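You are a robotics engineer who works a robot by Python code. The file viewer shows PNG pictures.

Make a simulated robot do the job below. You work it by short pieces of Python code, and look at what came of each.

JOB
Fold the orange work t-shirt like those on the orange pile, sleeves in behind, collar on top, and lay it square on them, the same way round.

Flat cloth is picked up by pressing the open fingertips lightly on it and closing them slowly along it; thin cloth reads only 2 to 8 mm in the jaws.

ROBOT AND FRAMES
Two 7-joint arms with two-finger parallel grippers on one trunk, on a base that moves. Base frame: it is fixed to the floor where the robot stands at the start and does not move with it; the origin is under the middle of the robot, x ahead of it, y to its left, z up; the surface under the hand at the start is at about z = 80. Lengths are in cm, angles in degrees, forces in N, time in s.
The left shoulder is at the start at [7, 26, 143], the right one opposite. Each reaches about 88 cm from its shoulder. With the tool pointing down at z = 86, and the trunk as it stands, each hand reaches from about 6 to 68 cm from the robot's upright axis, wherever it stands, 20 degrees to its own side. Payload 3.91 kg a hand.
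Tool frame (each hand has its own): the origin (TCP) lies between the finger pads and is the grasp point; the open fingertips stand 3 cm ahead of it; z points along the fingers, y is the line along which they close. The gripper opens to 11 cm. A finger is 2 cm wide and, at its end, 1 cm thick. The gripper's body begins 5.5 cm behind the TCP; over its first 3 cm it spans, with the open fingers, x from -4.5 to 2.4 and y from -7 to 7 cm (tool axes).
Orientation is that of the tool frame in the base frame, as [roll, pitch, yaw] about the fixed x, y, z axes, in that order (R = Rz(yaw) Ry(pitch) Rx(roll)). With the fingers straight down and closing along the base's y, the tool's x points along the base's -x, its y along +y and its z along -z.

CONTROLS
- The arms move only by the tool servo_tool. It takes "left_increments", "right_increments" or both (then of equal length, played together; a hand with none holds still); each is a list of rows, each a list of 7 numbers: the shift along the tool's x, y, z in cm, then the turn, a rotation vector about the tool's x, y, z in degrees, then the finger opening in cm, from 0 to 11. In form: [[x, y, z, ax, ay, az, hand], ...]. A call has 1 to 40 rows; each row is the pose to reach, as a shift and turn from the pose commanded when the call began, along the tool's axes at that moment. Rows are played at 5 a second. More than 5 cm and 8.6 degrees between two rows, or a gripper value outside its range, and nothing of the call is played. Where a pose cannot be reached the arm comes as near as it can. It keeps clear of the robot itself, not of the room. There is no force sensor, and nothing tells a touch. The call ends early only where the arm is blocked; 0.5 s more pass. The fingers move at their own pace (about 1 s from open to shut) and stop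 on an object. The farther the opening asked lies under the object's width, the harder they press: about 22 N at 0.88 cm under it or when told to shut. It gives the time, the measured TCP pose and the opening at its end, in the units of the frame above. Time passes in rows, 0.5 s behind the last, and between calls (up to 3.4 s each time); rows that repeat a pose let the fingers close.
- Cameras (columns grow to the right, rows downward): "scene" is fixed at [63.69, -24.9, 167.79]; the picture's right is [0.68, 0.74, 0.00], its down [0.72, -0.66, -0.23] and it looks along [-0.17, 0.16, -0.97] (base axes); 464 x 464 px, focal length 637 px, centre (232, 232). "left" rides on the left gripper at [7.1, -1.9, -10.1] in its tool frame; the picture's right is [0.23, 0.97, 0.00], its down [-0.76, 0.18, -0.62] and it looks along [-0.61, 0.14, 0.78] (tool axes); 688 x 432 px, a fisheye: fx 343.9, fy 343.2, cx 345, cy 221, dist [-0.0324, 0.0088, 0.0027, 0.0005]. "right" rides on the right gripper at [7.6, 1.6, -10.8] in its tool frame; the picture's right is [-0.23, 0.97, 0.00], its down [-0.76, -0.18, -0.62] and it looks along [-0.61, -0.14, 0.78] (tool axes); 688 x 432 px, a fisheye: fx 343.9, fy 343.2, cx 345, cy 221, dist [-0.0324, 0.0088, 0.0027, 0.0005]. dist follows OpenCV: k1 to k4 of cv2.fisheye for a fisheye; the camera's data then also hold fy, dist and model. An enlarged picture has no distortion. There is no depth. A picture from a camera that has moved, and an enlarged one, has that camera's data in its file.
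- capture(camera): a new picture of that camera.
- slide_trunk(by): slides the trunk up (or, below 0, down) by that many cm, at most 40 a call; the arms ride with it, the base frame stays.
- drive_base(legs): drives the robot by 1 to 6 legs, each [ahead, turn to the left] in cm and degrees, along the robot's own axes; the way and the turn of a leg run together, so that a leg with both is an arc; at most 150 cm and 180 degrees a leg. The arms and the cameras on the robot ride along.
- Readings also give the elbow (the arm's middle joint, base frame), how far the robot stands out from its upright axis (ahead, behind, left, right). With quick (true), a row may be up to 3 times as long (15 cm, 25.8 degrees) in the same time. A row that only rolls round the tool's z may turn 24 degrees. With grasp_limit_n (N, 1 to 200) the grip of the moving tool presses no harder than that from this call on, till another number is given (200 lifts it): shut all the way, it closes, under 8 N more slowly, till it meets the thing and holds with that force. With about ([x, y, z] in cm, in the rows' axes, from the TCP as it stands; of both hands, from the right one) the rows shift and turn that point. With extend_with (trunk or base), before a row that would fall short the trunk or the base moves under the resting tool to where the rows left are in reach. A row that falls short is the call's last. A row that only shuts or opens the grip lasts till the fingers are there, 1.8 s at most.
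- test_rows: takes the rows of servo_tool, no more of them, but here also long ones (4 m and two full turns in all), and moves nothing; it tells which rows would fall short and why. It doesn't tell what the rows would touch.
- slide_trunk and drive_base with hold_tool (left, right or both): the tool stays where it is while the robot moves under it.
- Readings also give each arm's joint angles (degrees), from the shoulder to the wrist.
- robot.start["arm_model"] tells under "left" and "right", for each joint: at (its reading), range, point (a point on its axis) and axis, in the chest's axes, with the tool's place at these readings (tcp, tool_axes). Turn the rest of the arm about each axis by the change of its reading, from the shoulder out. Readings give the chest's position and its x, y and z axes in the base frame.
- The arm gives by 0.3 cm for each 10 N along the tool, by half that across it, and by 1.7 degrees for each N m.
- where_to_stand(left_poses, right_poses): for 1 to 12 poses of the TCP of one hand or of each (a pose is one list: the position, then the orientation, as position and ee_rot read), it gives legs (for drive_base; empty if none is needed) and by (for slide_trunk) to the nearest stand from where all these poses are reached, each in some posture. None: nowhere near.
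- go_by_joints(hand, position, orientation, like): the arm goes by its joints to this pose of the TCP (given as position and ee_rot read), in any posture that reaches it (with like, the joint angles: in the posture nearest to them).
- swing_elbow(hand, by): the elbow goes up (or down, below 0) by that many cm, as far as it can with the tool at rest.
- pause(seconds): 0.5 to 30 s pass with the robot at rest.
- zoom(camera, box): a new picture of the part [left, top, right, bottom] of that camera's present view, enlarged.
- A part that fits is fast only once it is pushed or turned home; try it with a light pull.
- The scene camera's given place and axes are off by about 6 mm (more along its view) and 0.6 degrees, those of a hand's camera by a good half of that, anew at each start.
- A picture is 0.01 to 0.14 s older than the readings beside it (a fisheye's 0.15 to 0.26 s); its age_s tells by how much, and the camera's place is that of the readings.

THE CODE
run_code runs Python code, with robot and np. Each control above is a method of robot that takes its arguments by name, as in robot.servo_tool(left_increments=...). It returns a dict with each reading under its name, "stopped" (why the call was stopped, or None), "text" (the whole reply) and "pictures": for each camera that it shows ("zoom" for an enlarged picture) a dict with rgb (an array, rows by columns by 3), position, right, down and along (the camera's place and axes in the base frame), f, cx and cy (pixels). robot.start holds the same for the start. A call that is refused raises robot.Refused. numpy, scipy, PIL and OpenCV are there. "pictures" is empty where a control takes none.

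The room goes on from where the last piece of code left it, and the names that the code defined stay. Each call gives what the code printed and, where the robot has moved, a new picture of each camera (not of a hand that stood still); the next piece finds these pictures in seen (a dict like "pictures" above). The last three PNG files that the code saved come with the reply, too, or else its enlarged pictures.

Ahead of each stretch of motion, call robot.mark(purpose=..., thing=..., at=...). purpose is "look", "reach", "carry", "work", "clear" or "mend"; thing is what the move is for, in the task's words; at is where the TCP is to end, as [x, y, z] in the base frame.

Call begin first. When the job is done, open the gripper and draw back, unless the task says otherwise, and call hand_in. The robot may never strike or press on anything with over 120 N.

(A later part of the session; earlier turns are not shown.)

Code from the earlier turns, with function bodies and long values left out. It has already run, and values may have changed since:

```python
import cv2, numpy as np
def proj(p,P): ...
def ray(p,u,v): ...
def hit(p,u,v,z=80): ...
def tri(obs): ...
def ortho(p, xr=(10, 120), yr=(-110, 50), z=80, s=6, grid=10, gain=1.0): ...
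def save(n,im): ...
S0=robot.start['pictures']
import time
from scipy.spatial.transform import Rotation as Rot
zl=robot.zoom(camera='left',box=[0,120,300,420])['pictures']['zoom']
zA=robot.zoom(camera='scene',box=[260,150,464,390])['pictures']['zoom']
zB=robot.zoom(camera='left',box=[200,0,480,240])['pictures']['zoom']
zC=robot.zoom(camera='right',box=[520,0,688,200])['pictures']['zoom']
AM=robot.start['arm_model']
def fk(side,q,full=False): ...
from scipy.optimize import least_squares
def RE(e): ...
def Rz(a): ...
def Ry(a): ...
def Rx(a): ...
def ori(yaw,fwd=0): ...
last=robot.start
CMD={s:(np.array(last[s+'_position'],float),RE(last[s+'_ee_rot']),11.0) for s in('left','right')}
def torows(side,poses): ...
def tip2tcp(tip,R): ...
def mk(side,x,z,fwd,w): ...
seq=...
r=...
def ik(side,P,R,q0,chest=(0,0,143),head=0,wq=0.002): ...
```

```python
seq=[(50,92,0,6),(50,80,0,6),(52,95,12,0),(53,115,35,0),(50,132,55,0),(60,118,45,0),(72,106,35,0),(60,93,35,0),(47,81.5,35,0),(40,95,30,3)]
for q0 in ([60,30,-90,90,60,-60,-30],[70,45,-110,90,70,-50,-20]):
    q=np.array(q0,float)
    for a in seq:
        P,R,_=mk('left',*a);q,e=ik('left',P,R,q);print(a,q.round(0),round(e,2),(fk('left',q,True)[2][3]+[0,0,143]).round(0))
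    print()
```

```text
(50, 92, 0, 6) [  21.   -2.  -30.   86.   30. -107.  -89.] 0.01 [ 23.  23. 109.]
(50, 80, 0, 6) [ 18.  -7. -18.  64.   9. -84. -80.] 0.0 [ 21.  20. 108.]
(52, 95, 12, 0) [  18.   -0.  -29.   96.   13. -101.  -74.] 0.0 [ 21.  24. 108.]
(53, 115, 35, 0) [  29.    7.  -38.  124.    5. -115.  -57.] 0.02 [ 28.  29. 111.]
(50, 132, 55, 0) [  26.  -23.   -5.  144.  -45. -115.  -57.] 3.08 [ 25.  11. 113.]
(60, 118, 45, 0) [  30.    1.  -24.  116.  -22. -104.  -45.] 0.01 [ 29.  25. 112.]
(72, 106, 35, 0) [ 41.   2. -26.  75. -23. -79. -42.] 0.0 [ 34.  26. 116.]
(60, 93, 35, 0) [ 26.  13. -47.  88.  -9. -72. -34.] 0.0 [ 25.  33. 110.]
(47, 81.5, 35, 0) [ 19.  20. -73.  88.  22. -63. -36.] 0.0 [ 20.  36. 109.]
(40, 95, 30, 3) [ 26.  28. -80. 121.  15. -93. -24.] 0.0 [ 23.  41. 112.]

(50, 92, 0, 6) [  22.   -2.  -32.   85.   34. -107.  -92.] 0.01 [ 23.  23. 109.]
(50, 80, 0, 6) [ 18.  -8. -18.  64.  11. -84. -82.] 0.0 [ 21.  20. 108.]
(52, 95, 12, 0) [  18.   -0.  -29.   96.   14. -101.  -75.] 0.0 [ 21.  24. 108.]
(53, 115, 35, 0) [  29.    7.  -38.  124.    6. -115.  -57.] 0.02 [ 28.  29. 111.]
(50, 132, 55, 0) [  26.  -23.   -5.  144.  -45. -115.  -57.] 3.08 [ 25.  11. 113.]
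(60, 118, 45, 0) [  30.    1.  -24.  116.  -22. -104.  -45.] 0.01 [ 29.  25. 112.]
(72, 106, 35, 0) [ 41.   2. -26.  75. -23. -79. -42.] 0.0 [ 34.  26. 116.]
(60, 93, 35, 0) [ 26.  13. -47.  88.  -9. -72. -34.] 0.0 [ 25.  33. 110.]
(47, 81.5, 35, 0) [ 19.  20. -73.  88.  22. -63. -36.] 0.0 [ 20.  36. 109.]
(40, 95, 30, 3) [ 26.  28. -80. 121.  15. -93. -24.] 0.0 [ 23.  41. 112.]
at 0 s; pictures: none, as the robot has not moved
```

```python
def family(side,P,R,chest=(0,0,143),head=0,n=40,seed=0):
    Pc=Rz(-head)@(np.array(P)-np.array(chest));Rc=Rz(-head)@R
    rg=np.array(AM[side]['range']);rng=np.random.default_rng(seed);out=[]
    for i in range(n):
        q0=np.array([rng.uniform(20,150),rng.uniform(10,80),rng.uniform(-140,-40),rng.uniform(50,130),rng.uniform(-80,80),rng.uniform(-90,20),rng.uniform(-120,120)])
        def f(q):
            p,T=fk(side,q);return np.r_[p-Pc,20*Rot.from_matrix(T@Rc.T).as_rotvec(),0.0005*(q-q0)]
        s=least_squares(f,q0,bounds=(rg[:,0],rg[:,1]),max_nfev=40)
        if np.linalg.norm(s.fun[:6])<0.1: out.append((Rz(head)@fk(side,s.x,True)[2][3]+chest,s.x))
    out.sort(key=lambda a:a[0][2]);return out
t=time.time()
for a in [(50,92,0,6),(50,80,0,6),(53,115,35,0),(50,132,55,0),(56,132,45,0)]:
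    P,R,_=mk('left',*a);F=family('left',P,R,n=16);print(a)
    for e,q in F: print('   ',e.round(0),q.round(0))
print(time.time()-t)
```

```text
(50, 92, 0, 6)
    [ 22.  22. 108.] [  19.   -5.  -23.   87.   12. -106.  -78.]
    [ 25.  24. 110.] [  25.   -0.  -41.   82.   54. -110. -105.]
    [ 27.  24. 111.] [  29.    1.  -47.   78.   70. -113. -115.]
    [ 40.  32. 124.] [ 59.  13. -79.  74. -84. -29.  57.]
    [ 40.  32. 125.] [ 61.  13. -83.  75. -82. -27.  58.]
    [ 41.  32. 128.] [ 67.  13. -94.  77. -75. -20.  62.]
    [ 41.  32. 128.] [ 67.  13. -94.  77. -75. -20.  62.]
    [ 42.  32. 129.] [ 68.  13. -97.  77. -73. -18.  63.]
    [ 43.  31. 131.] [  73.   12. -106.   79.  -67.  -13.   67.]
    [ 43.  31. 132.] [  75.   11. -111.   80.  -64.  -10.   69.]
    [ 44.  29. 135.] [  80.    9. -122.   82.  -56.   -5.   74.]
    [ 44.  29. 136.] [  82.    8. -125.   82.  -53.   -3.   76.]
    [ 45.  26. 139.] [  87.    3. -137.   84.  -43.    1.   82.]
(50, 80, 0, 6)
    [ 21.  20. 108.] [ 18.  -7. -18.  64.   7. -84. -78.]
    [ 22.  19. 109.] [ 19. -10. -18.  63.  26. -83. -95.]
    [ 29.  26. 112.] [ 31.   2. -30.  53. -58. -70.  -8.]
    [ 32.  27. 115.] [ 39.   6. -50.  49. -65. -54.  12.]
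    [ 35.  28. 117.] [ 46.   7. -69.  49. -66. -40.  25.]
    [ 37.  28. 120.] [ 53.   7. -88.  51. -62. -26.  37.]
    [ 38.  27. 121.] [ 55.   7. -95.  52. -60. -21.  41.]
    [ 38.  27. 121.] [ 56.   6. -98.  52. -60. -19.  43.]
    [ 38.  27. 122.] [  57.    6. -100.   53.  -59.  -18.   44.]
    [ 40.  26. 124.] [  61.    5. -112.   55.  -54.  -10.   52.]
    [ 40.  26. 124.] [  62.    4. -115.   55.  -52.   -9.   55.]
    [ 41.  25. 125.] [  65.    3. -122.   57.  -49.   -5.   59.]
    [ 41.  24. 127.] [  68.    0. -134.   59.  -42.    1.   68.]
(53, 115, 35, 0)
    [ 27.  28. 111.] [  28.    5.  -35.  124.    1. -115.  -56.]
    [ 27.  28. 111.] [  28.    6.  -35.  124.    1. -115.  -56.]
    [ 27.  28. 111.] [  28.    6.  -36.  124.    2. -115.  -56.]
    [ 27.  29. 111.] [  29.    7.  -37.  124.    4. -115.  -56.]
    [ 27.  29. 111.] [  29.    7.  -37.  124.    4. -115.  -56.]
    [ 28.  29. 111.] [  29.    7.  -38.  124.    5. -115.  -57.]
    [ 28.  29. 111.] [  29.    7.  -38.  124.    6. -115.  -57.]
    [ 44.  31. 148.] [  99.   12. -108.  122.  -84.  -34.  111.]
    [ 44.  31. 148.] [  99.   12. -108.  122.  -84.  -34.  111.]
    [ 44.  31. 148.] [  99.   12. -108.  122.  -84.  -34.  111.]
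    [ 44.  31. 148.] [  99.   12. -108.  122.  -84.  -34.  111.]
    [ 44.  31. 149.] [ 100.   12. -110.  122.  -82.  -34.  112.]
    [ 44.  30. 151.] [ 105.   10. -116.  122.  -75.  -33.  112.]
    [ 44.  30. 152.] [ 105.   10. -117.  122.  -74.  -32.  113.]
    [ 44.  30. 152.] [ 106.   10. -118.  122.  -74.  -32.  113.]
(50, 132, 55, 0)
    [ 36.  22. 167.] [ 133.   -2. -117.  143.  -84.  -29.  147.]
    [ 36.  22. 167.] [ 133.   -2. -117.  143.  -84.  -29.  147.]
    [ 36.  22. 167.] [ 133.   -2. -117.  143.  -84.  -29.  147.]
    [ 36.  22. 167.] [ 133.   -2. -117.  143.  -84.  -29.  147.]
    [ 34.  20. 169.] [ 137.   -5. -122.  143.  -77.  -30.  146.]
    [ 33.  19. 170.] [ 139.   -6. -125.  143.  -72.  -31.  146.]
    [ 31.  18. 171.] [ 142.   -9. -129.  142.  -66.  -31.  145.]
    [ 27.  14. 173.] [ 150.  -15. -138.  142.  -50.  -33.  143.]
(56, 132, 45, 0)
    [ 40.  32. 161.] [ 120.   14. -103.  124.  -84.  -21.  111.]
    [ 40.  32. 161.] [ 120.   14. -103.  124.  -84.  -21.  111.]
    [ 40.  32. 161.] [ 120.   14. -103.  124.  -84.  -21.  111.]
    [ 40.  32. 161.] [ 120.   14. -103.  124.  -84.  -21.  111.]
    [ 39.  32. 162.] [ 122.   14. -105.  124.  -82.  -21.  111.]
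    [ 39.  32. 162.] [ 122.   14. -105.  124.  -82.  -21.  111.]
    [ 37.  31. 165.] [ 128.   11. -114.  125.  -72.  -20.  111.]
    [ 36.  30. 167.] [ 132.   10. -119.  125.  -67.  -19.  112.]
    [ 35.  29. 168.] [ 135.    8. -123.  125.  -62.  -19.  112.]
3.1059226989746094
at 0 s; pictures: none, as the robot has not moved
```

```python
def margin(side,q):
    rg=np.array(AM[side]['range']);return np.minimum(q-rg[:,0],rg[:,1]-q).min()
for side in('left','right'):
  for x,z in((52,131),(48,131)):
    for fw in (0,15,30,45):
        P,R,_=mk(side,x,z,fw,0);F=family(side,P,R,n=24)
        if not F: print(side,x,z,fw,None);continue
        b=max(F,key=lambda a:margin(side,a[1]));print(side,x,z,fw,'lowest',F[0][0].round(0),F[0][1].round(0),'best',b[0].round(0),b[1].round(0),margin(side,b[1]).round(0))
```

```text
left 52 131 0 lowest [ 40.  32. 161.] [ 119.   13. -102.   93.  -84.   28.   78.] best [ 36.  30. 167.] [ 132.    9. -125.   97.  -58.   38.   86.] 22.0
left 52 131 15 lowest [ 40.  34. 160.] [118.  17. -96. 108. -84.  11.  91.] best [ 35.  31. 168.] [ 134.   12. -122.  111.  -57.   18.   96.] 25.0
left 52 131 30 lowest [ 39.  34. 161.] [119.  17. -97. 122. -84.  -4. 105.] best [ 34.  31. 169.] [ 136.   11. -121.  123.  -59.   -1.  107.] 21.0
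left 52 131 45 lowest [ 39.  30. 163.] [ 124.   10. -106.  133.  -84.  -20.  123.] best [ 31.  23. 172.] [ 144.   -1. -133.  133.  -51.  -21.  123.] 11.0
left 48 131 0 lowest [ 40.  34. 161.] [119.  16. -98. 103. -84.  27.  87.] best [ 35.  31. 168.] [ 134.   12. -122.  107.  -58.   35.   93.] 25.0
left 48 131 15 lowest [ 39.  35. 161.] [119.  18. -94. 118. -84.  12. 100.] best [ 34.  32. 169.] [ 137.   13. -120.  119.  -56.   17.  103.] 25.0
left 48 131 30 lowest [ 39.  33. 163.] [122.  15. -97. 131. -84.  -2. 115.] best [ 34.  31. 169.] [ 136.   11. -116.  131.  -63.   -2.  116.] 13.0
left 48 131 45 lowest [ 37.  27. 166.] [ 129.    6. -107.  142.  -84.  -18.  136.] best [ 30.  21. 173.] [ 146.   -4. -129.  141.  -54.  -22.  133.] 3.0
right 52 131 0 lowest [ 27. -53. 160.] [ 135.   48. -138.   82.  -84.   29.   23.] best [ 27. -50. 164.] [-37. 138.  23.  86. -67.  38.  29.] 9.0
right 52 131 15 lowest [ 22. -59. 155.] [ 135.   63. -121.   98.  -84.   12.   31.] best [ 20. -55. 163.] [-27. 127.  23. 101. -60.  21.  38.] 20.0
right 52 131 30 lowest [ 18. -62. 149.] [120.  76. -96. 111. -84.  -2.  35.] best [ 16. -61. 155.] [-26. 109.  37. 112. -67.   2.  37.] 17.0
right 52 131 45 lowest [ 13. -63. 142.] [ 61.  84. -35. 121. -77. -14.  32.] best [ 12. -64. 146.] [ 138.   86. -119.  122.  -68.  -13.   33.] 16.0
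right 48 131 0 lowest [ 24. -55. 161.] [ 142.   53. -140.   93.  -84.   28.   28.] best [ 23. -52. 166.] [-29. 135.  18.  96. -65.  36.  34.] 12.0
right 48 131 15 lowest [ 18. -60. 155.] [ 144.   67. -129.  107.  -84.   13.   35.] best [ 17. -56. 164.] [-17. 126.  14. 110. -58.  20.  40.] 21.0
right 48 131 30 lowest [ 14. -63. 149.] [ 136.   80. -111.  119.  -84.   -0.   38.] best [ 11. -61. 158.] [ -5. 113.  11. 120. -58.   4.  41.] 24.0
right 48 131 45 lowest [ 11. -64. 140.] [ 16.  83.  17. 128. -84. -12.  35.] best [  8. -64. 146.] [ 43.  94. -23. 129. -68. -11.  36.] 15.0
at 0 s; pictures: none, as the robot has not moved
```

```python
from scipy.interpolate import PchipInterpolator
def eul(R): return [float(v) for v in Rot.from_matrix(R).as_euler('xyz',degrees=True)]
def show(r):
    print('t',r['time'],'stopped',r['stopped'])
    for s in('left','right'):
        if s+'_position' in r: print(s,r[s+'_position'],r[s+'_ee_rot'],'w',r[s+'_width'],'q',r[s+'_joint angles'],'cmd',CMD[s][0].round(2))
    print(r.get('chest position'),r.get('robot x, y, heading'))
def ease(n,a=0.2,b=0.2):
    t=(np.arange(n)+.5)/n;v=np.ones(n)
    if a: v=np.minimum(v,np.sin(np.clip(t/a,0,1)*np.pi/2))
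    if b: v=np.minimum(v,np.sin(np.clip((1-t)/b,0,1)*np.pi/2))
    return np.cumsum(v)/v.sum()
def line(side,goal,n,a=.25,b=.3):
    p0,R0,w0=CMD[side];p1,R1,w1=goal;rv=Rot.from_matrix(R1@R0.T).as_rotvec()
    return [(p0+(p1-p0)*u,Rot.from_rotvec(rv*u).as_matrix()@R0,w0+(w1-w0)*u) for u in ease(n,a,b)]
def play(L=None,R=None,test=False,**kw):
    global last
    a={}
    if L is not None:a['left_increments']=torows('left',L)
    if R is not None:a['right_increments']=torows('right',R)
    if test:
        r=robot.test_rows(**a);print(r['text']);return r
    r=robot.servo_tool(**a,**kw);last=r
    if L is not None:CMD['left']=L[-1]
    if R is not None:CMD['right']=R[-1]
    if r['stopped']:print('STOPPED',r['text'])
    show(r);return r
gl=mk('left',50,93,0,11)
robot.mark(purpose='reach',thing='orange t-shirt, near shoulder',at=[float(v) for v in gl[0]])
r=robot.go_by_joints(hand='left',position=[float(v) for v in gl[0]],orientation=[180,0,90],like=[75,12,-108,80,-65,-12,68])
CMD['left']=gl;show(r)
gr=mk('right',50,93,0,8)
robot.mark(purpose='reach',thing='orange t-shirt, hem',at=[float(v) for v in gr[0]])
r=play(R=line('right',gr,15,.2,.2))
```

```text
t 3.3 stopped None
left [50.42, 11.06, 95.96] [-179.9, 0.1, 90.2] w 10.99 q [73.5, 12.5, -105.7, 80.6, -68.2, -12.6, 68.0] cmd [50.4 11.  96. ]
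right [48.21, -36.93, 113.45] [-180.0, 0.1, 180.0] w 10.99 q [90.5, 52.4, -97.0, 107.1, -83.6, -1.7, 144.6] cmd [ 48.19 -36.92 113.47]
[0.02, -0.01, 143.04] [0.07, 0.07, -0.0]
t 7.2 stopped None
left [50.44, 10.98, 95.97] [-179.9, 0.1, 90.2] w 10.99 q [73.5, 12.4, -105.7, 80.4, -68.2, -12.6, 68.0] cmd [50.4 11.  96. ]
right [49.61, -51.11, 95.97] [179.9, 0.0, -90.0] w 8.01 q [81.7, 52.1, -124.7, 75.0, -48.9, 4.9, 26.4] cmd [ 49.6 -51.1  96. ]
[0.04, -0.03, 143.09] [0.07, 0.07, -0.0]
at 7 s; pictures: scene, right, left
```

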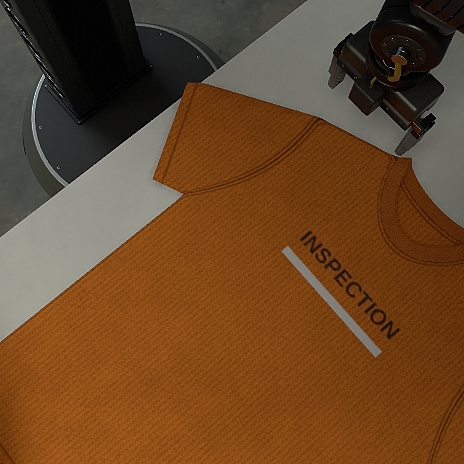

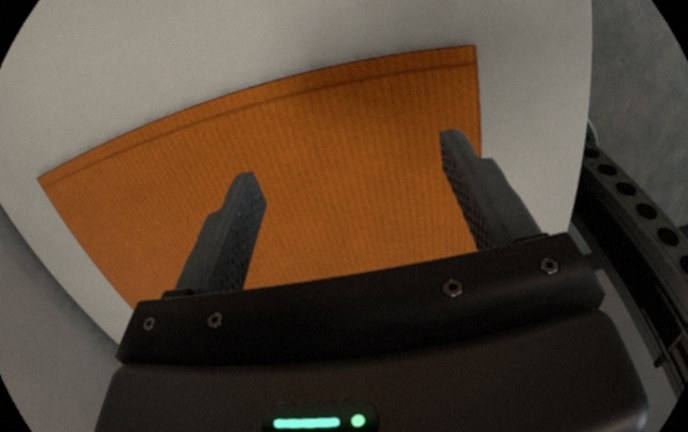

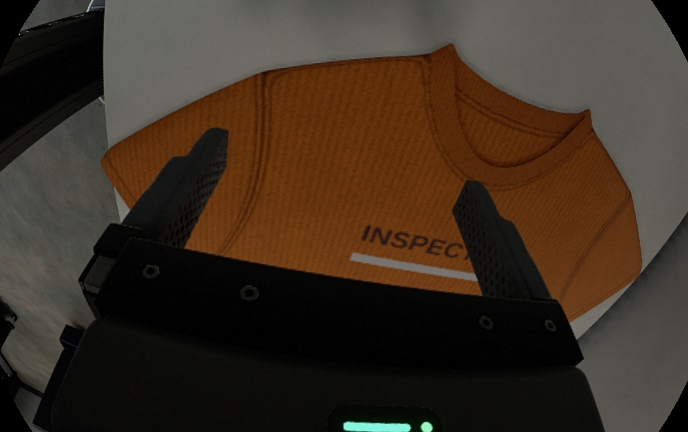

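```python
S1=dict(seen)
L1,R1=S1['left'],S1['right']
print('tipn',tri([(L1,451,43),(zB,592,197)]),hit(L1,451,43,80.2))
print('tipf',tri([(L1,590,109),(zB,480,474)]),hit(L1,590,109,80.2))
print('shoulder',tri([(L1,266,71),(zC,496,333)]),hit(L1,266,71,80.2))
print('hem near',tri([(R1,475,44),(S0['right'],209,21)]),hit(R1,475,44,80.2))
print('hem far',tri([(R1,37,179),(zl,146,80)]),hit(R1,37,179,80.2))
print('sleeve tips',hit(L1,101,160,80.2),hit(L1,640,272,80.2))
save('a.png',np.hstack([ortho(L1,xr=(25,105),yr=(-15,25),z=80.2,s=10,grid=5,gain=2),ortho(R1,xr=(25,105),yr=(-65,-25),z=80.2,s=10,grid=5,gain=1.5)]))
seq=[(50,80,0,6),(50.5,95,10,0),(50,115,20,0),(49,133,25,0),(60,120,25,0),(74,107,25,0),(60,93,30,0),(48,81.5,35,0),(40,95,30,3)]
r=play([mk('left',*a) for a in seq],[mk('right',*a) for a in seq],test=True)
```

```text
tipn (array([57.1721981 , 16.87054653, 80.41589372]), [array([ 2.9, -0.7]), array([-1.1, -5.2])]) [57.04423678 16.73089689 80.2       ]
tipf (array([72.52601764, 16.67449969, 80.36071302]), [array([ 1.6, -0.4]), array([-1.5, -2.5])]) [72.49573699 16.55119803 80.2       ]
shoulder (array([43.69534669, 11.09299218, 80.20740121]), [array([-2.8, -0.8]), array([-2.9,  3.9])]) [43.92469266 11.05808413 80.2       ]
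hem near (array([ 38.75331988, -53.14720194,  79.96390912]), [array([-1.6,  0.8]), array([-0.8, -0.7])]) [ 38.69199103 -53.25741264  80.2       ]
hem far (array([ 88.63486218, -53.66449679,  80.05597951]), [array([-0.2,  0.1]), array([ 0.1, -0.2])]) [ 88.36171794 -53.6910875   80.2       ]
sleeve tips [26.91064941  0.09426577 80.2       ] [102.47015084  -1.14054159  80.2       ]
every row is in reach
at 7 s; pictures: scene, a.png
```

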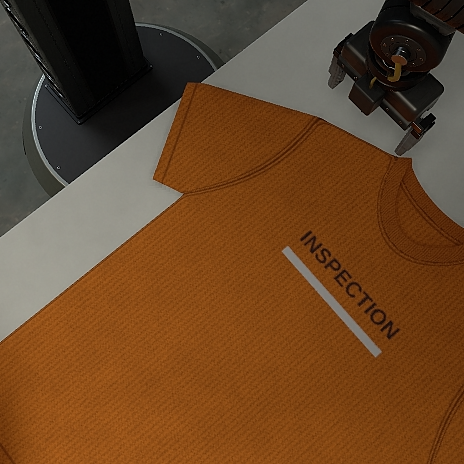

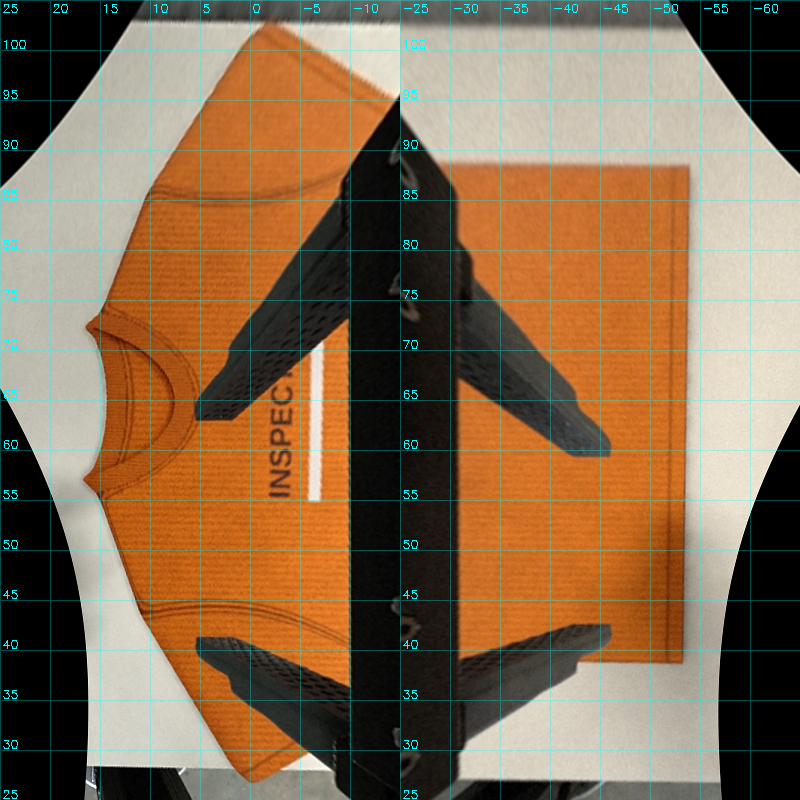

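```python
GY={'left':(10.9,90,0.55),'right':(-51.3,-90,-0.55)}
def mk(side,x,z,fwd,w,dy=0):
    y,yaw,dx=GY[side]
    R=ori(yaw,fwd); return (tip2tcp([x+dx,y+dy,z],R),R,w)
gl,gr=mk('left',49.95,80.0,0,6),mk('right',49.95,80.0,0,6)
robot.mark(purpose='reach',thing='orange t-shirt, near fold line',at=[float(v) for v in gl[0]])
def setw(P,ws): return [(p,R,w) for (p,R,_),w in zip(P,ws)]
n=11
Lp=setw(line('left',gl,n,.15,.6),np.r_[np.linspace(10,6,5),[6]*(n-5)])
Rp=setw(line('right',gr,n,.15,.6),np.r_[np.linspace(7.6,6,5),[6]*(n-5)])
r=play(Lp,Rp)
```

```text
t 10.0 stopped None
left [50.51, 10.88, 83.22] [179.7, 0.2, 90.2] w 5.98 q [60.8, 4.9, -111.1, 54.6, -54.3, -11.1, 51.8] cmd [50.5 10.9 83. ]
right [49.43, -51.26, 83.29] [180.0, 0.1, -90.1] w 5.98 q [62.3, 39.8, -123.0, 48.3, -36.4, 12.9, 21.8] cmd [ 49.4 -51.3  83. ]
[-0.12, 0.08, 143.1] [0.07, 0.07, -0.0]
at 10 s; pictures: scene, right, left
```

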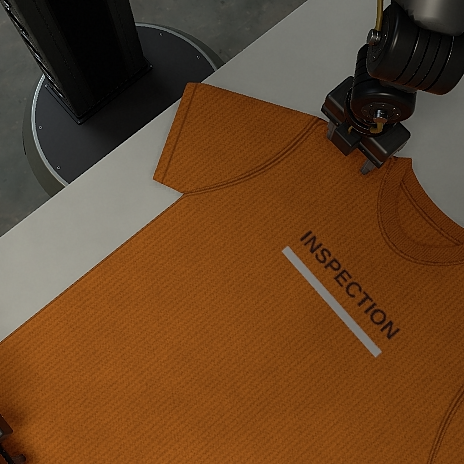

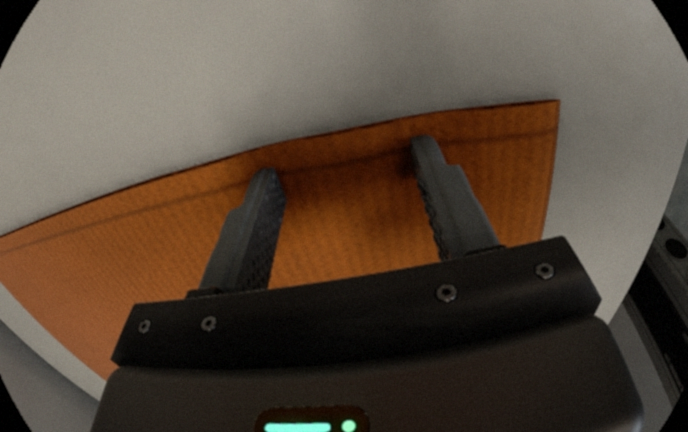

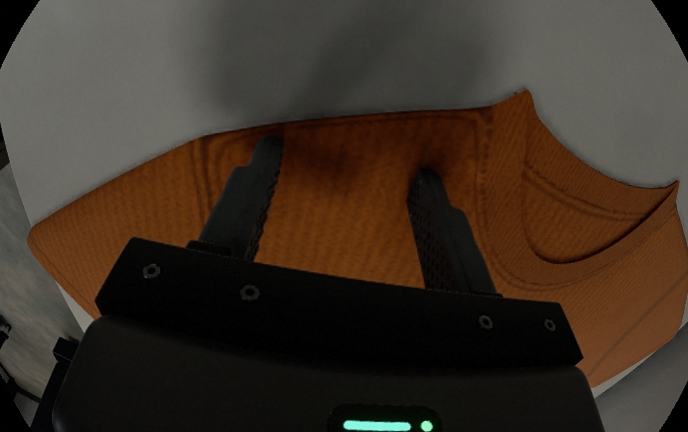

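```python
robot.mark(purpose='work',thing='orange t-shirt, pinch the near fold line',at=[float(v) for v in gl[0]])
ws=list(np.linspace(5.55,0,13))+[0]
r=play([(gl[0],gl[1],w) for w in ws],[(gr[0],gr[1],w) for w in ws])
za=robot.zoom(camera='right',box=[260,70,440,250])['pictures']['zoom']
zb=robot.zoom(camera='left',box=[260,70,440,250])['pictures']['zoom']
save('a.png',np.clip(np.hstack([za['rgb'],zb['rgb']])*2.2,0,255).astype(np.uint8))
```

```text
t 20.4 stopped None
left [50.48, 10.82, 83.24] [179.9, -0.1, 89.8] w 0.63 q [60.8, 4.7, -111.1, 54.4, -54.6, -11.1, 51.5] cmd [50.5 10.9 83. ]
right [49.42, -51.28, 83.3] [179.9, 0.0, -90.1] w 0.7 q [62.3, 39.8, -122.9, 48.3, -36.7, 12.7, 21.7] cmd [ 49.4 -51.3  83. ]
[-0.12, 0.06, 143.09] [0.07, 0.07, -0.0]
at 20 s; pictures: scene, right, left, a.png
```

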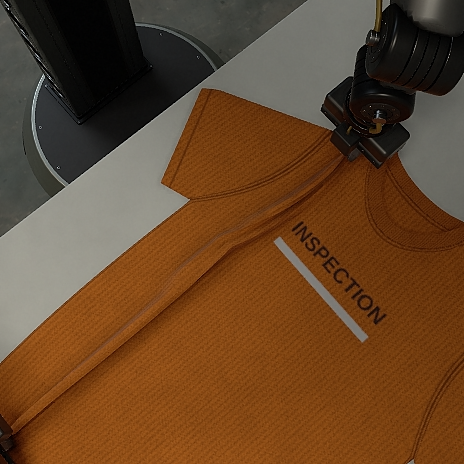

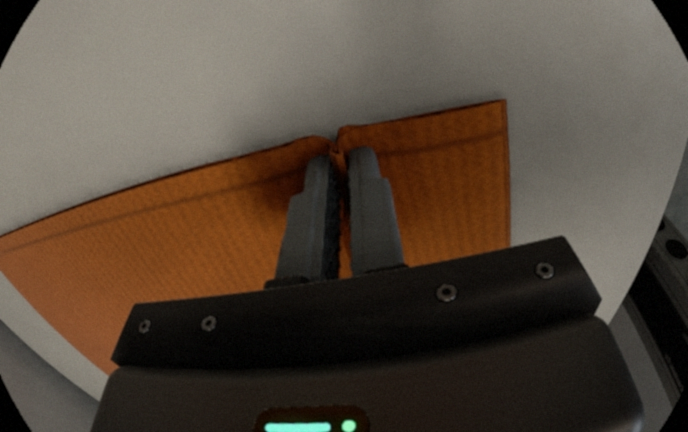

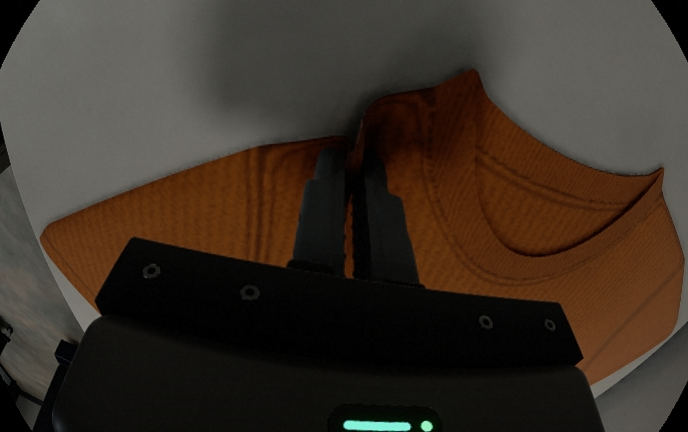

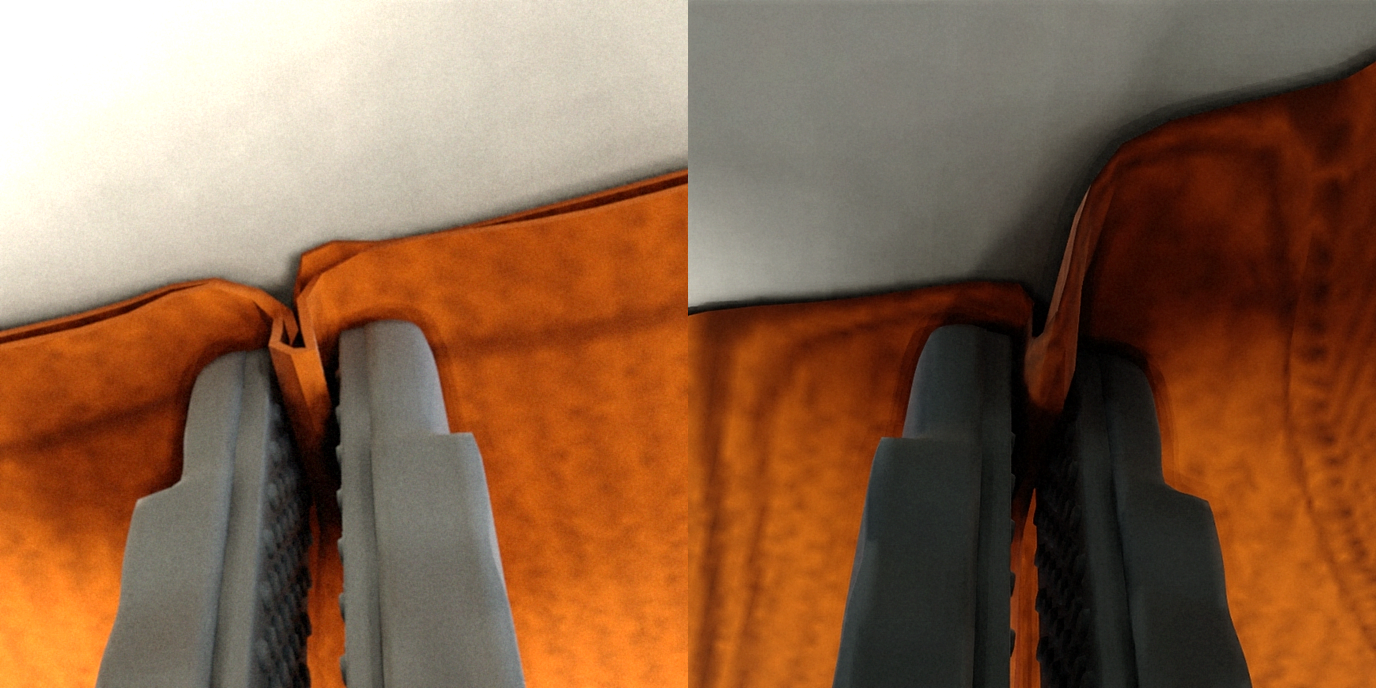

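```python
S2=dict(seen)
print('hem corner',hit(S2['right'],506,99,80.2),'collar tip',hit(S2['left'],475,68,80.3),hit(S2['left'],663,167,80.3),'sleeve',hit(S2['left'],40,234,80.2))
def spline(keys,n,a=.2,b=.2):
    K=np.array(keys,float);d=np.r_[0,np.cumsum(np.linalg.norm(np.diff(K[:,:2],axis=0),axis=1))]
    return PchipInterpolator(d/d[-1],K)(ease(n,a,b))
def both(rows):  # x, z of tips, lean, opening, spread
    return [mk('left',x,z,f,w,sp/2) for x,z,f,w,sp in rows],[mk('right',x,z,f,w,-sp/2) for x,z,f,w,sp in rows]
rows=spline([(49.95,80,0,0,0),(50,86,0,0,0.2),(50.5,100,10,0,0.6),(50,116,18,0,0.6),(48,131.5,22,0,0.6)],30,.2,.3)
Lp,Rp=both(rows)
robot.mark(purpose='work',thing='orange t-shirt, lift by the near fold line',at=[float(v) for v in Lp[-1][0]])
r=play(Lp,Rp)
```

```text
hem corner [ 41.55270409 -53.50138697  80.2       ] collar tip [54.23568656 16.68910555 80.3       ] [69.33056675 16.52182472 80.3       ] sleeve [29.30975511  1.66460697 80.2       ]
t 26.8 stopped None
left [47.45, 11.12, 134.28] [158.3, 0.1, 89.8] w 0.56 q [130.6, 16.1, -107.6, 124.1, -69.7, 8.3, 106.5] cmd [ 47.43  11.2  134.28]
right [46.37, -51.56, 134.23] [-158.0, 0.0, -89.9] w 0.56 q [146.8, 73.2, -126.7, 112.1, -83.6, 7.6, 36.0] cmd [ 46.33 -51.6  134.28]
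[0.04, -0.06, 142.94] [0.07, 0.07, -0.0]
at 27 s; pictures: scene, right, left
```

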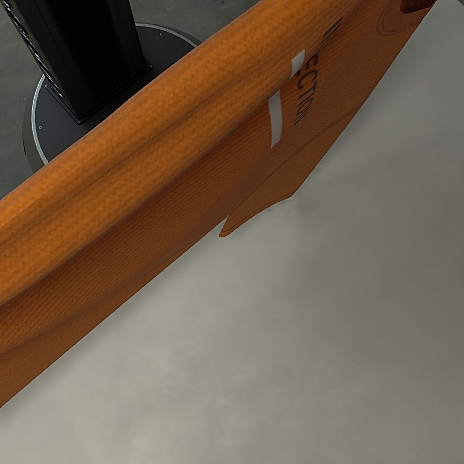

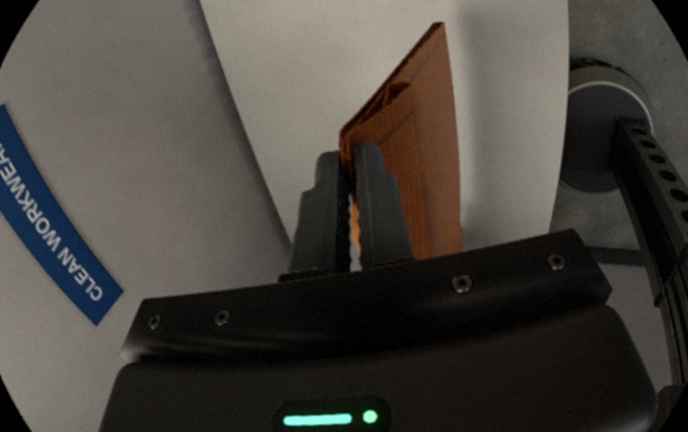

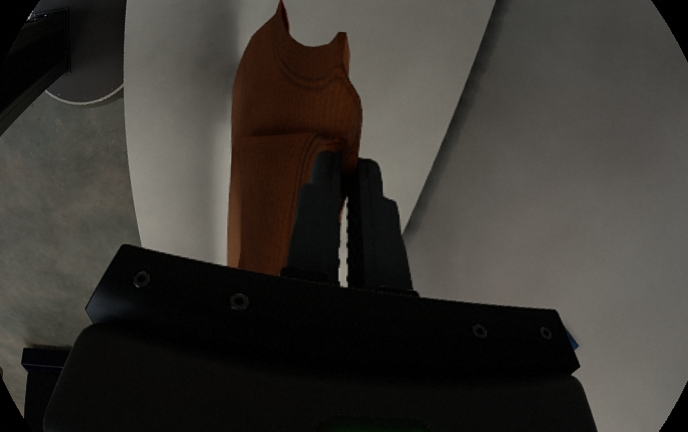

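```python
def Z(cam,box,g=1.8):
    z=robot.zoom(camera=cam,box=box)['pictures']['zoom'];z['im']=np.clip(z['rgb']*float(g),0,255).astype(np.uint8);return z
S3=dict(seen)
a=Z('scene',[190,100,360,270]);b=Z('left',[190,0,440,280],2.5);c=Z('right',[290,0,540,270],1.6)
save('a.png',a['im']);save('b.png',b['im']);save('c.png',c['im'])
for z in(80,82,84,86,88,90,94): print(z,hit(S3['scene'],221,236,z).round(1),hit(S3['scene'],291,197,z).round(1),hit(S3['scene'],228,215,z).round(1),hit(S3['scene'],0,408,z).round(1),hit(S3['right'],440,23,z).round(1))
```

```text
80 [ 47.5 -12.1  80. ] [50.1 -0.9 80. ] [45.9 -9.3 80. ] [ 45.  -49.6  80. ] [ 50.  -50.9  80. ]
82 [ 47.9 -12.4  82. ] [50.4 -1.4 82. ] [46.3 -9.7 82. ] [ 45.4 -49.   82. ] [ 49.8 -51.1  82. ]
84 [ 48.3 -12.7  84. ] [50.7 -2.  84. ] [ 46.7 -10.   84. ] [ 45.8 -48.4  84. ] [ 49.5 -51.4  84. ]
86 [ 48.6 -13.   86. ] [51.  -2.5 86. ] [ 47.1 -10.4  86. ] [ 46.3 -47.9  86. ] [ 49.2 -51.7  86. ]
88 [ 49.  -13.3  88. ] [51.3 -3.1 88. ] [ 47.5 -10.7  88. ] [ 46.7 -47.3  88. ] [ 48.9 -51.9  88. ]
90 [ 49.4 -13.6  90. ] [51.6 -3.6 90. ] [ 47.9 -11.1  90. ] [ 47.1 -46.8  90. ] [ 48.6 -52.2  90. ]
94 [ 50.1 -14.2  94. ] [52.2 -4.7 94. ] [ 48.8 -11.8  94. ] [ 48.  -45.6  94. ] [ 48.  -52.7  94. ]
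at 27 s; pictures: a.png, b.png, c.png
```

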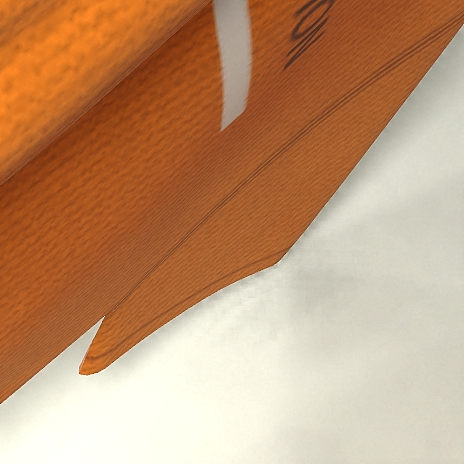

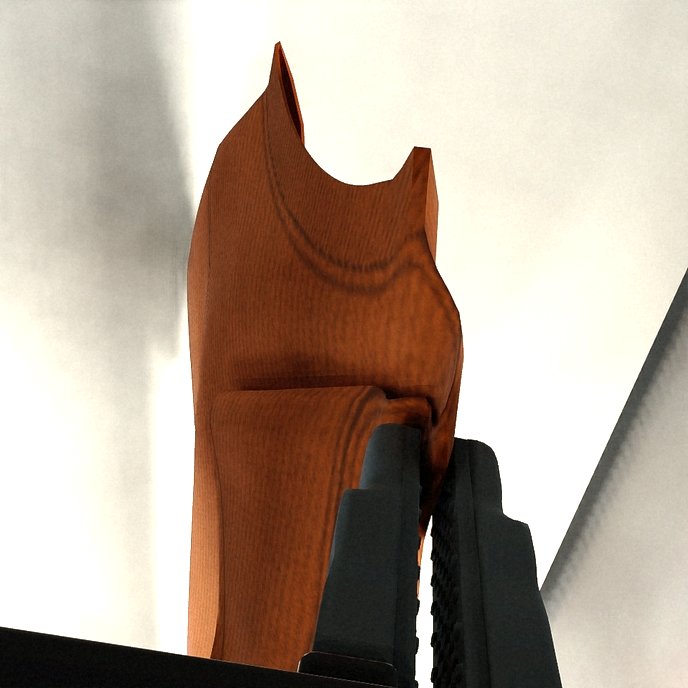

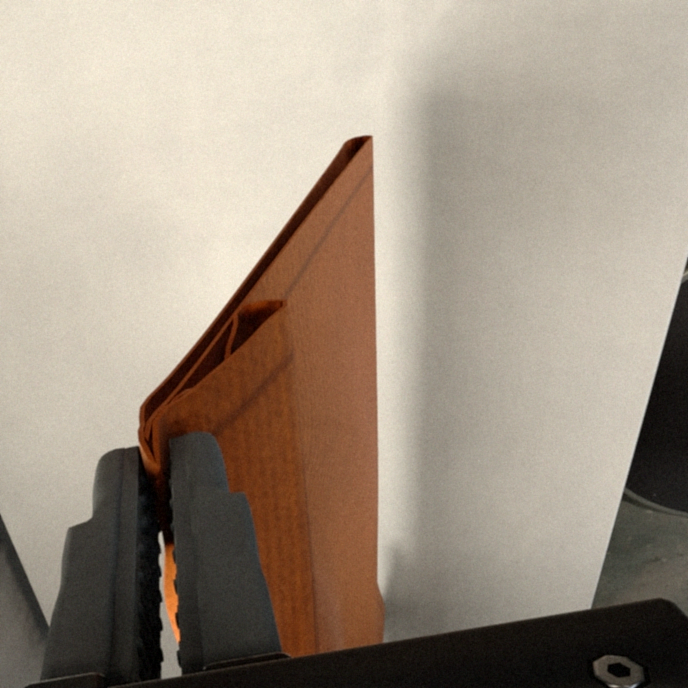

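```python
rows=spline([(48,131.5,22,0,.6),(47.8,132.8,22,0,.6),(49.2,132.6,22,0,.6),(52,130,22,0,.6),(66,116.4,24,0,.6),(76.2,106.5,26,0,.6)],30,.25,.2)
Lp,Rp=both(rows)
t=play(Lp,Rp,test=True)
if 'every row' in t['text']:
    robot.mark(purpose='work',thing='orange t-shirt, lay the far side and sleeve under',at=[float(v) for v in Lp[-1][0]])
    r=play(Lp,Rp)
```

```text
every row is in reach
t 33.6 stopped None
left [75.46, 11.16, 109.18] [154.2, 0.0, 90.1] w 0.56 q [90.1, -1.7, -126.7, 43.8, -47.2, 4.7, 56.0] cmd [ 75.43  11.2  109.2 ]
right [74.31, -51.55, 109.14] [-154.1, -0.3, -89.9] w 0.38 q [86.6, 32.6, -124.7, 33.0, -37.7, 21.7, 19.2] cmd [ 74.33 -51.6  109.2 ]
[0.04, -0.03, 143.06] [0.07, 0.07, -0.0]
at 34 s; pictures: scene, right, left
```

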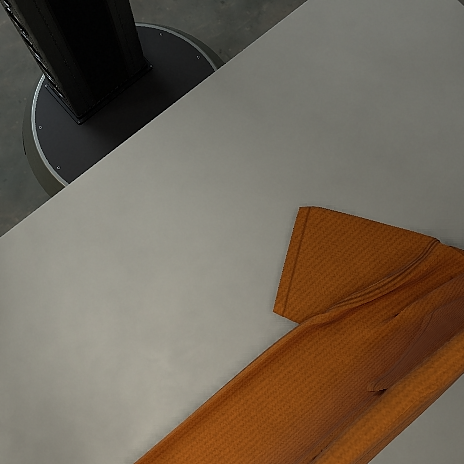

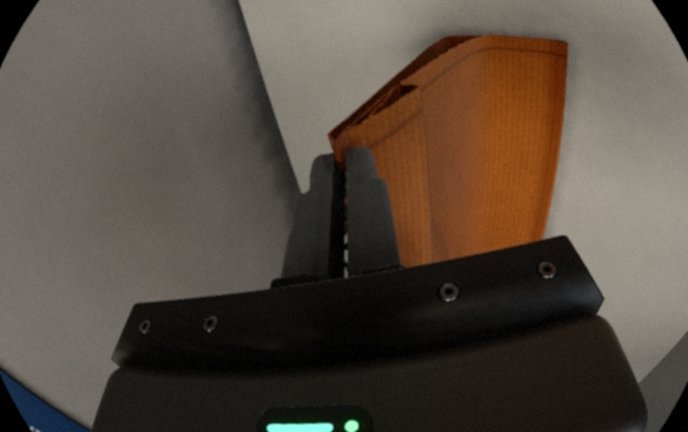

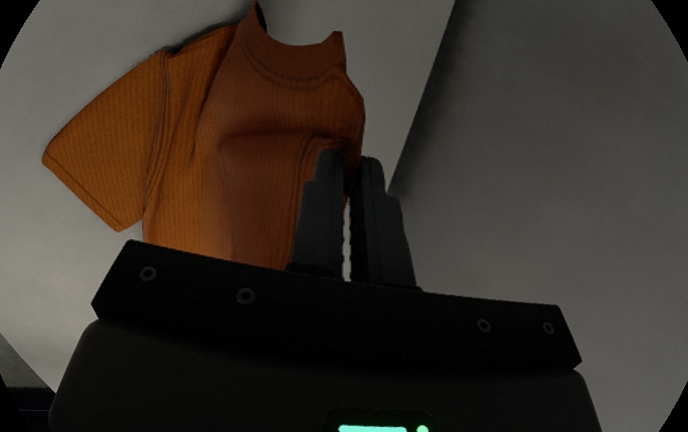

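```python
S4=dict(seen)
a=Z('scene',[240,180,464,404],1.6);b=Z('right',[290,20,480,210],2.0);c=Z('left',[30,0,380,280],2.6)
save('a.png',np.hstack([b['im'],cv2.resize(a['im'],(688,688))]));save('b.png',c['im'])
save('c.png',np.hstack([ortho(S4['left'],xr=(45,90),yr=(-25,25),z=80.2,s=10,grid=5,gain=2.2),ortho(S4['right'],xr=(45,90),yr=(-65,-25),z=80.2,s=10,grid=5,gain=1.5),ortho(S4['scene'],xr=(45,90),yr=(-40,20),z=80.2,s=10,grid=5,gain=1.5)]))
print(hit(S4['right'],567,42,80.2),hit(S4['right'],546,232,80.2),hit(S4['left'],42,158,80.2),hit(S4['left'],122,232,80.2),hit(S4['left'],143,220,80.2),hit(S4['left'],163,48,80.2))
```

```text
[ 62.44365631 -52.57695513  80.2       ] [ 62.90574475 -26.85189246  80.2       ] [52.15375009 -0.70423218 80.2       ] [ 60.99216995 -13.6044376   80.2       ] [ 64.42989953 -11.94545162  80.2       ] [68.11365684 10.69319545 80.2       ]
at 34 s; pictures: a.png, b.png, c.png
```

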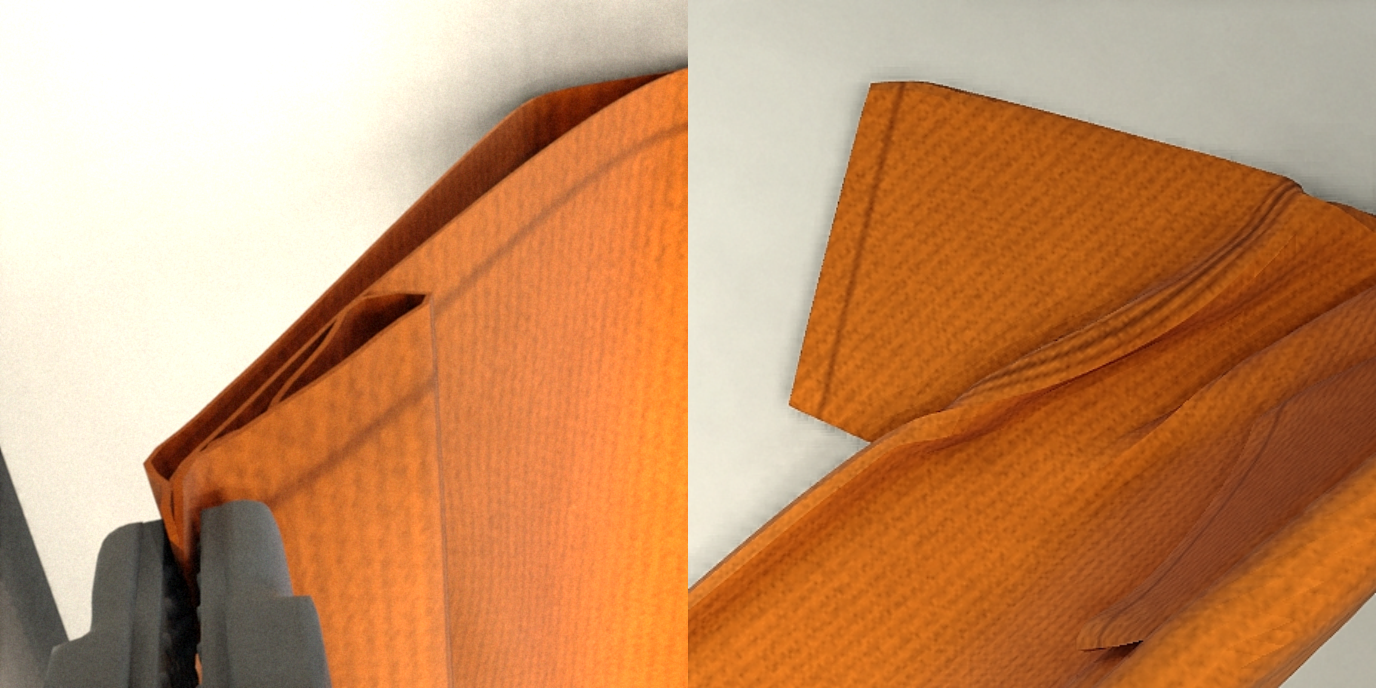

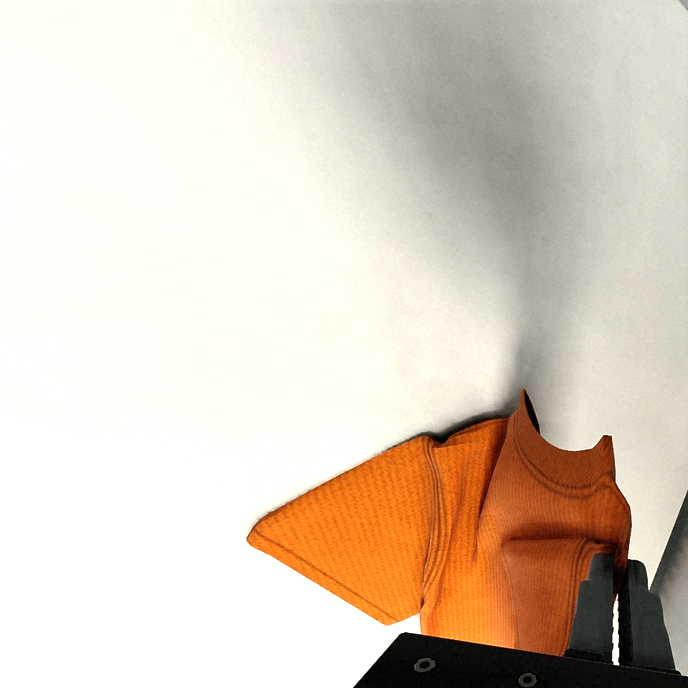

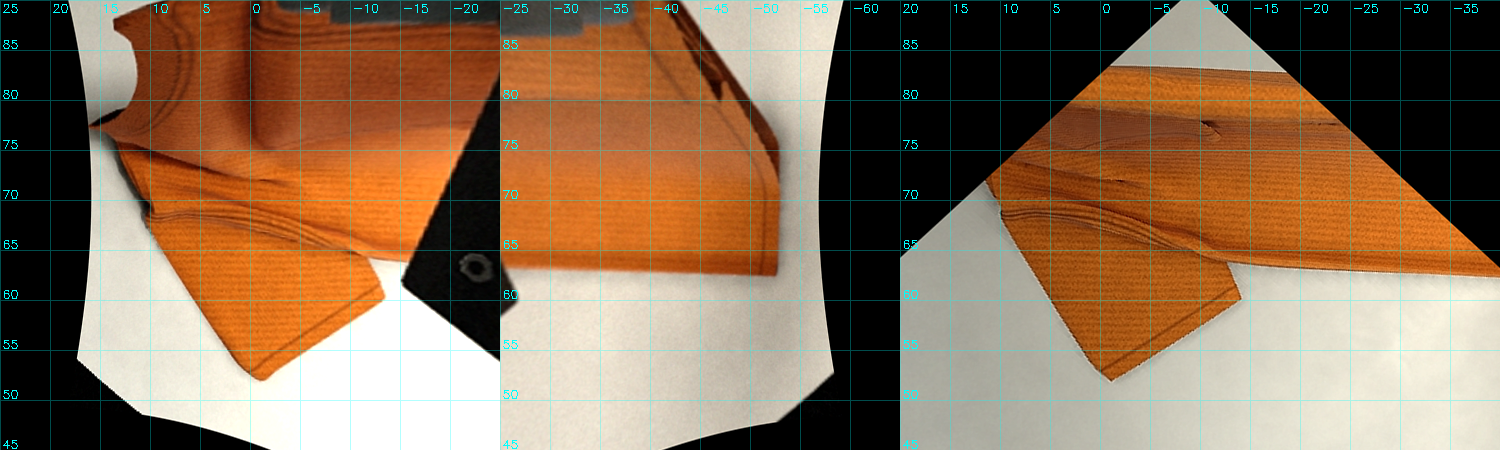

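```python
a=Z('scene',[200,290,340,430],1.7);b=Z('right',[470,20,600,150],1.8);c=Z('left',[110,20,260,250],2.8)
save('a.png',np.hstack([b['im'],cv2.resize(a['im'],(688,688))]));save('b.png',c['im'])
```

```text
at 34 s; pictures: a.png, b.png
```

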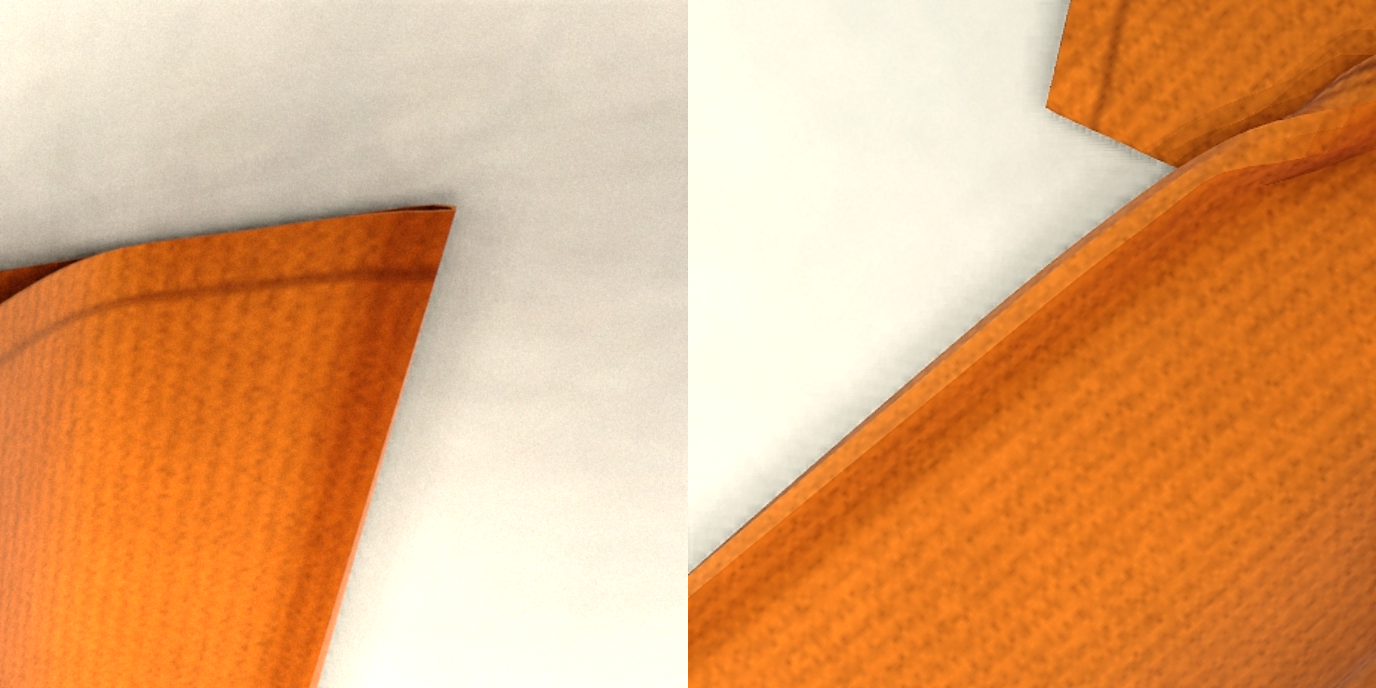

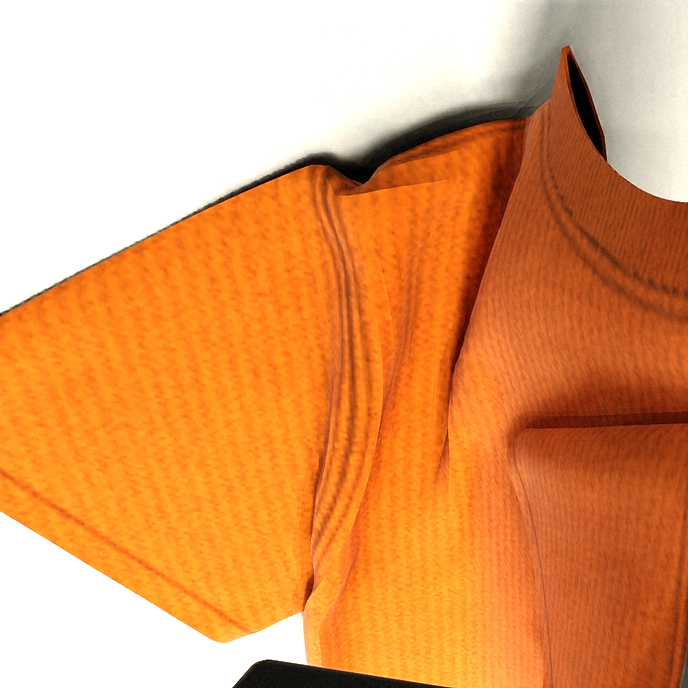

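```python
def both2(rows):  # x, z, lean, opening, spread, extra skew
    return [mk('left',x+k,z,f,w,sp/2) for x,z,f,w,sp,k in rows],[mk('right',x-k,z,f,w,-sp/2) for x,z,f,w,sp,k in rows]
rows=spline([(76.2,106.5,26,0,.6,0),(71.8,105.5,26,0,.6,.05),(67.3,101.6,27,0,.6,.15),(55.2,88.6,32,0,.6,.3),(48.5,81.6,35,0,.4,.3)],32,.2,.25)
Lp,Rp=both2(rows)
t=play(Lp,Rp,test=True)
if 'every row' in t['text']:
    robot.mark(purpose='work',thing='orange t-shirt, lay the near side and sleeve under',at=[float(v) for v in Lp[-1][0]])
    r=play(Lp,Rp)
```

```text
every row is in reach
t 40.6 stopped None
left [47.72, 11.07, 84.06] [145.3, 0.0, 90.2] w 0.56 q [60.3, 11.3, -127.6, 85.0, -26.1, -57.9, 60.6] cmd [47.63 11.1  84.06]
right [45.94, -51.49, 84.09] [-145.3, -0.1, -89.9] w 0.38 q [50.1, 58.7, -120.3, 77.8, 11.3, -18.2, 11.8] cmd [ 45.93 -51.5   84.06]
[0.04, -0.0, 142.97] [0.07, 0.07, -0.0]
at 41 s; pictures: scene, right, left
```

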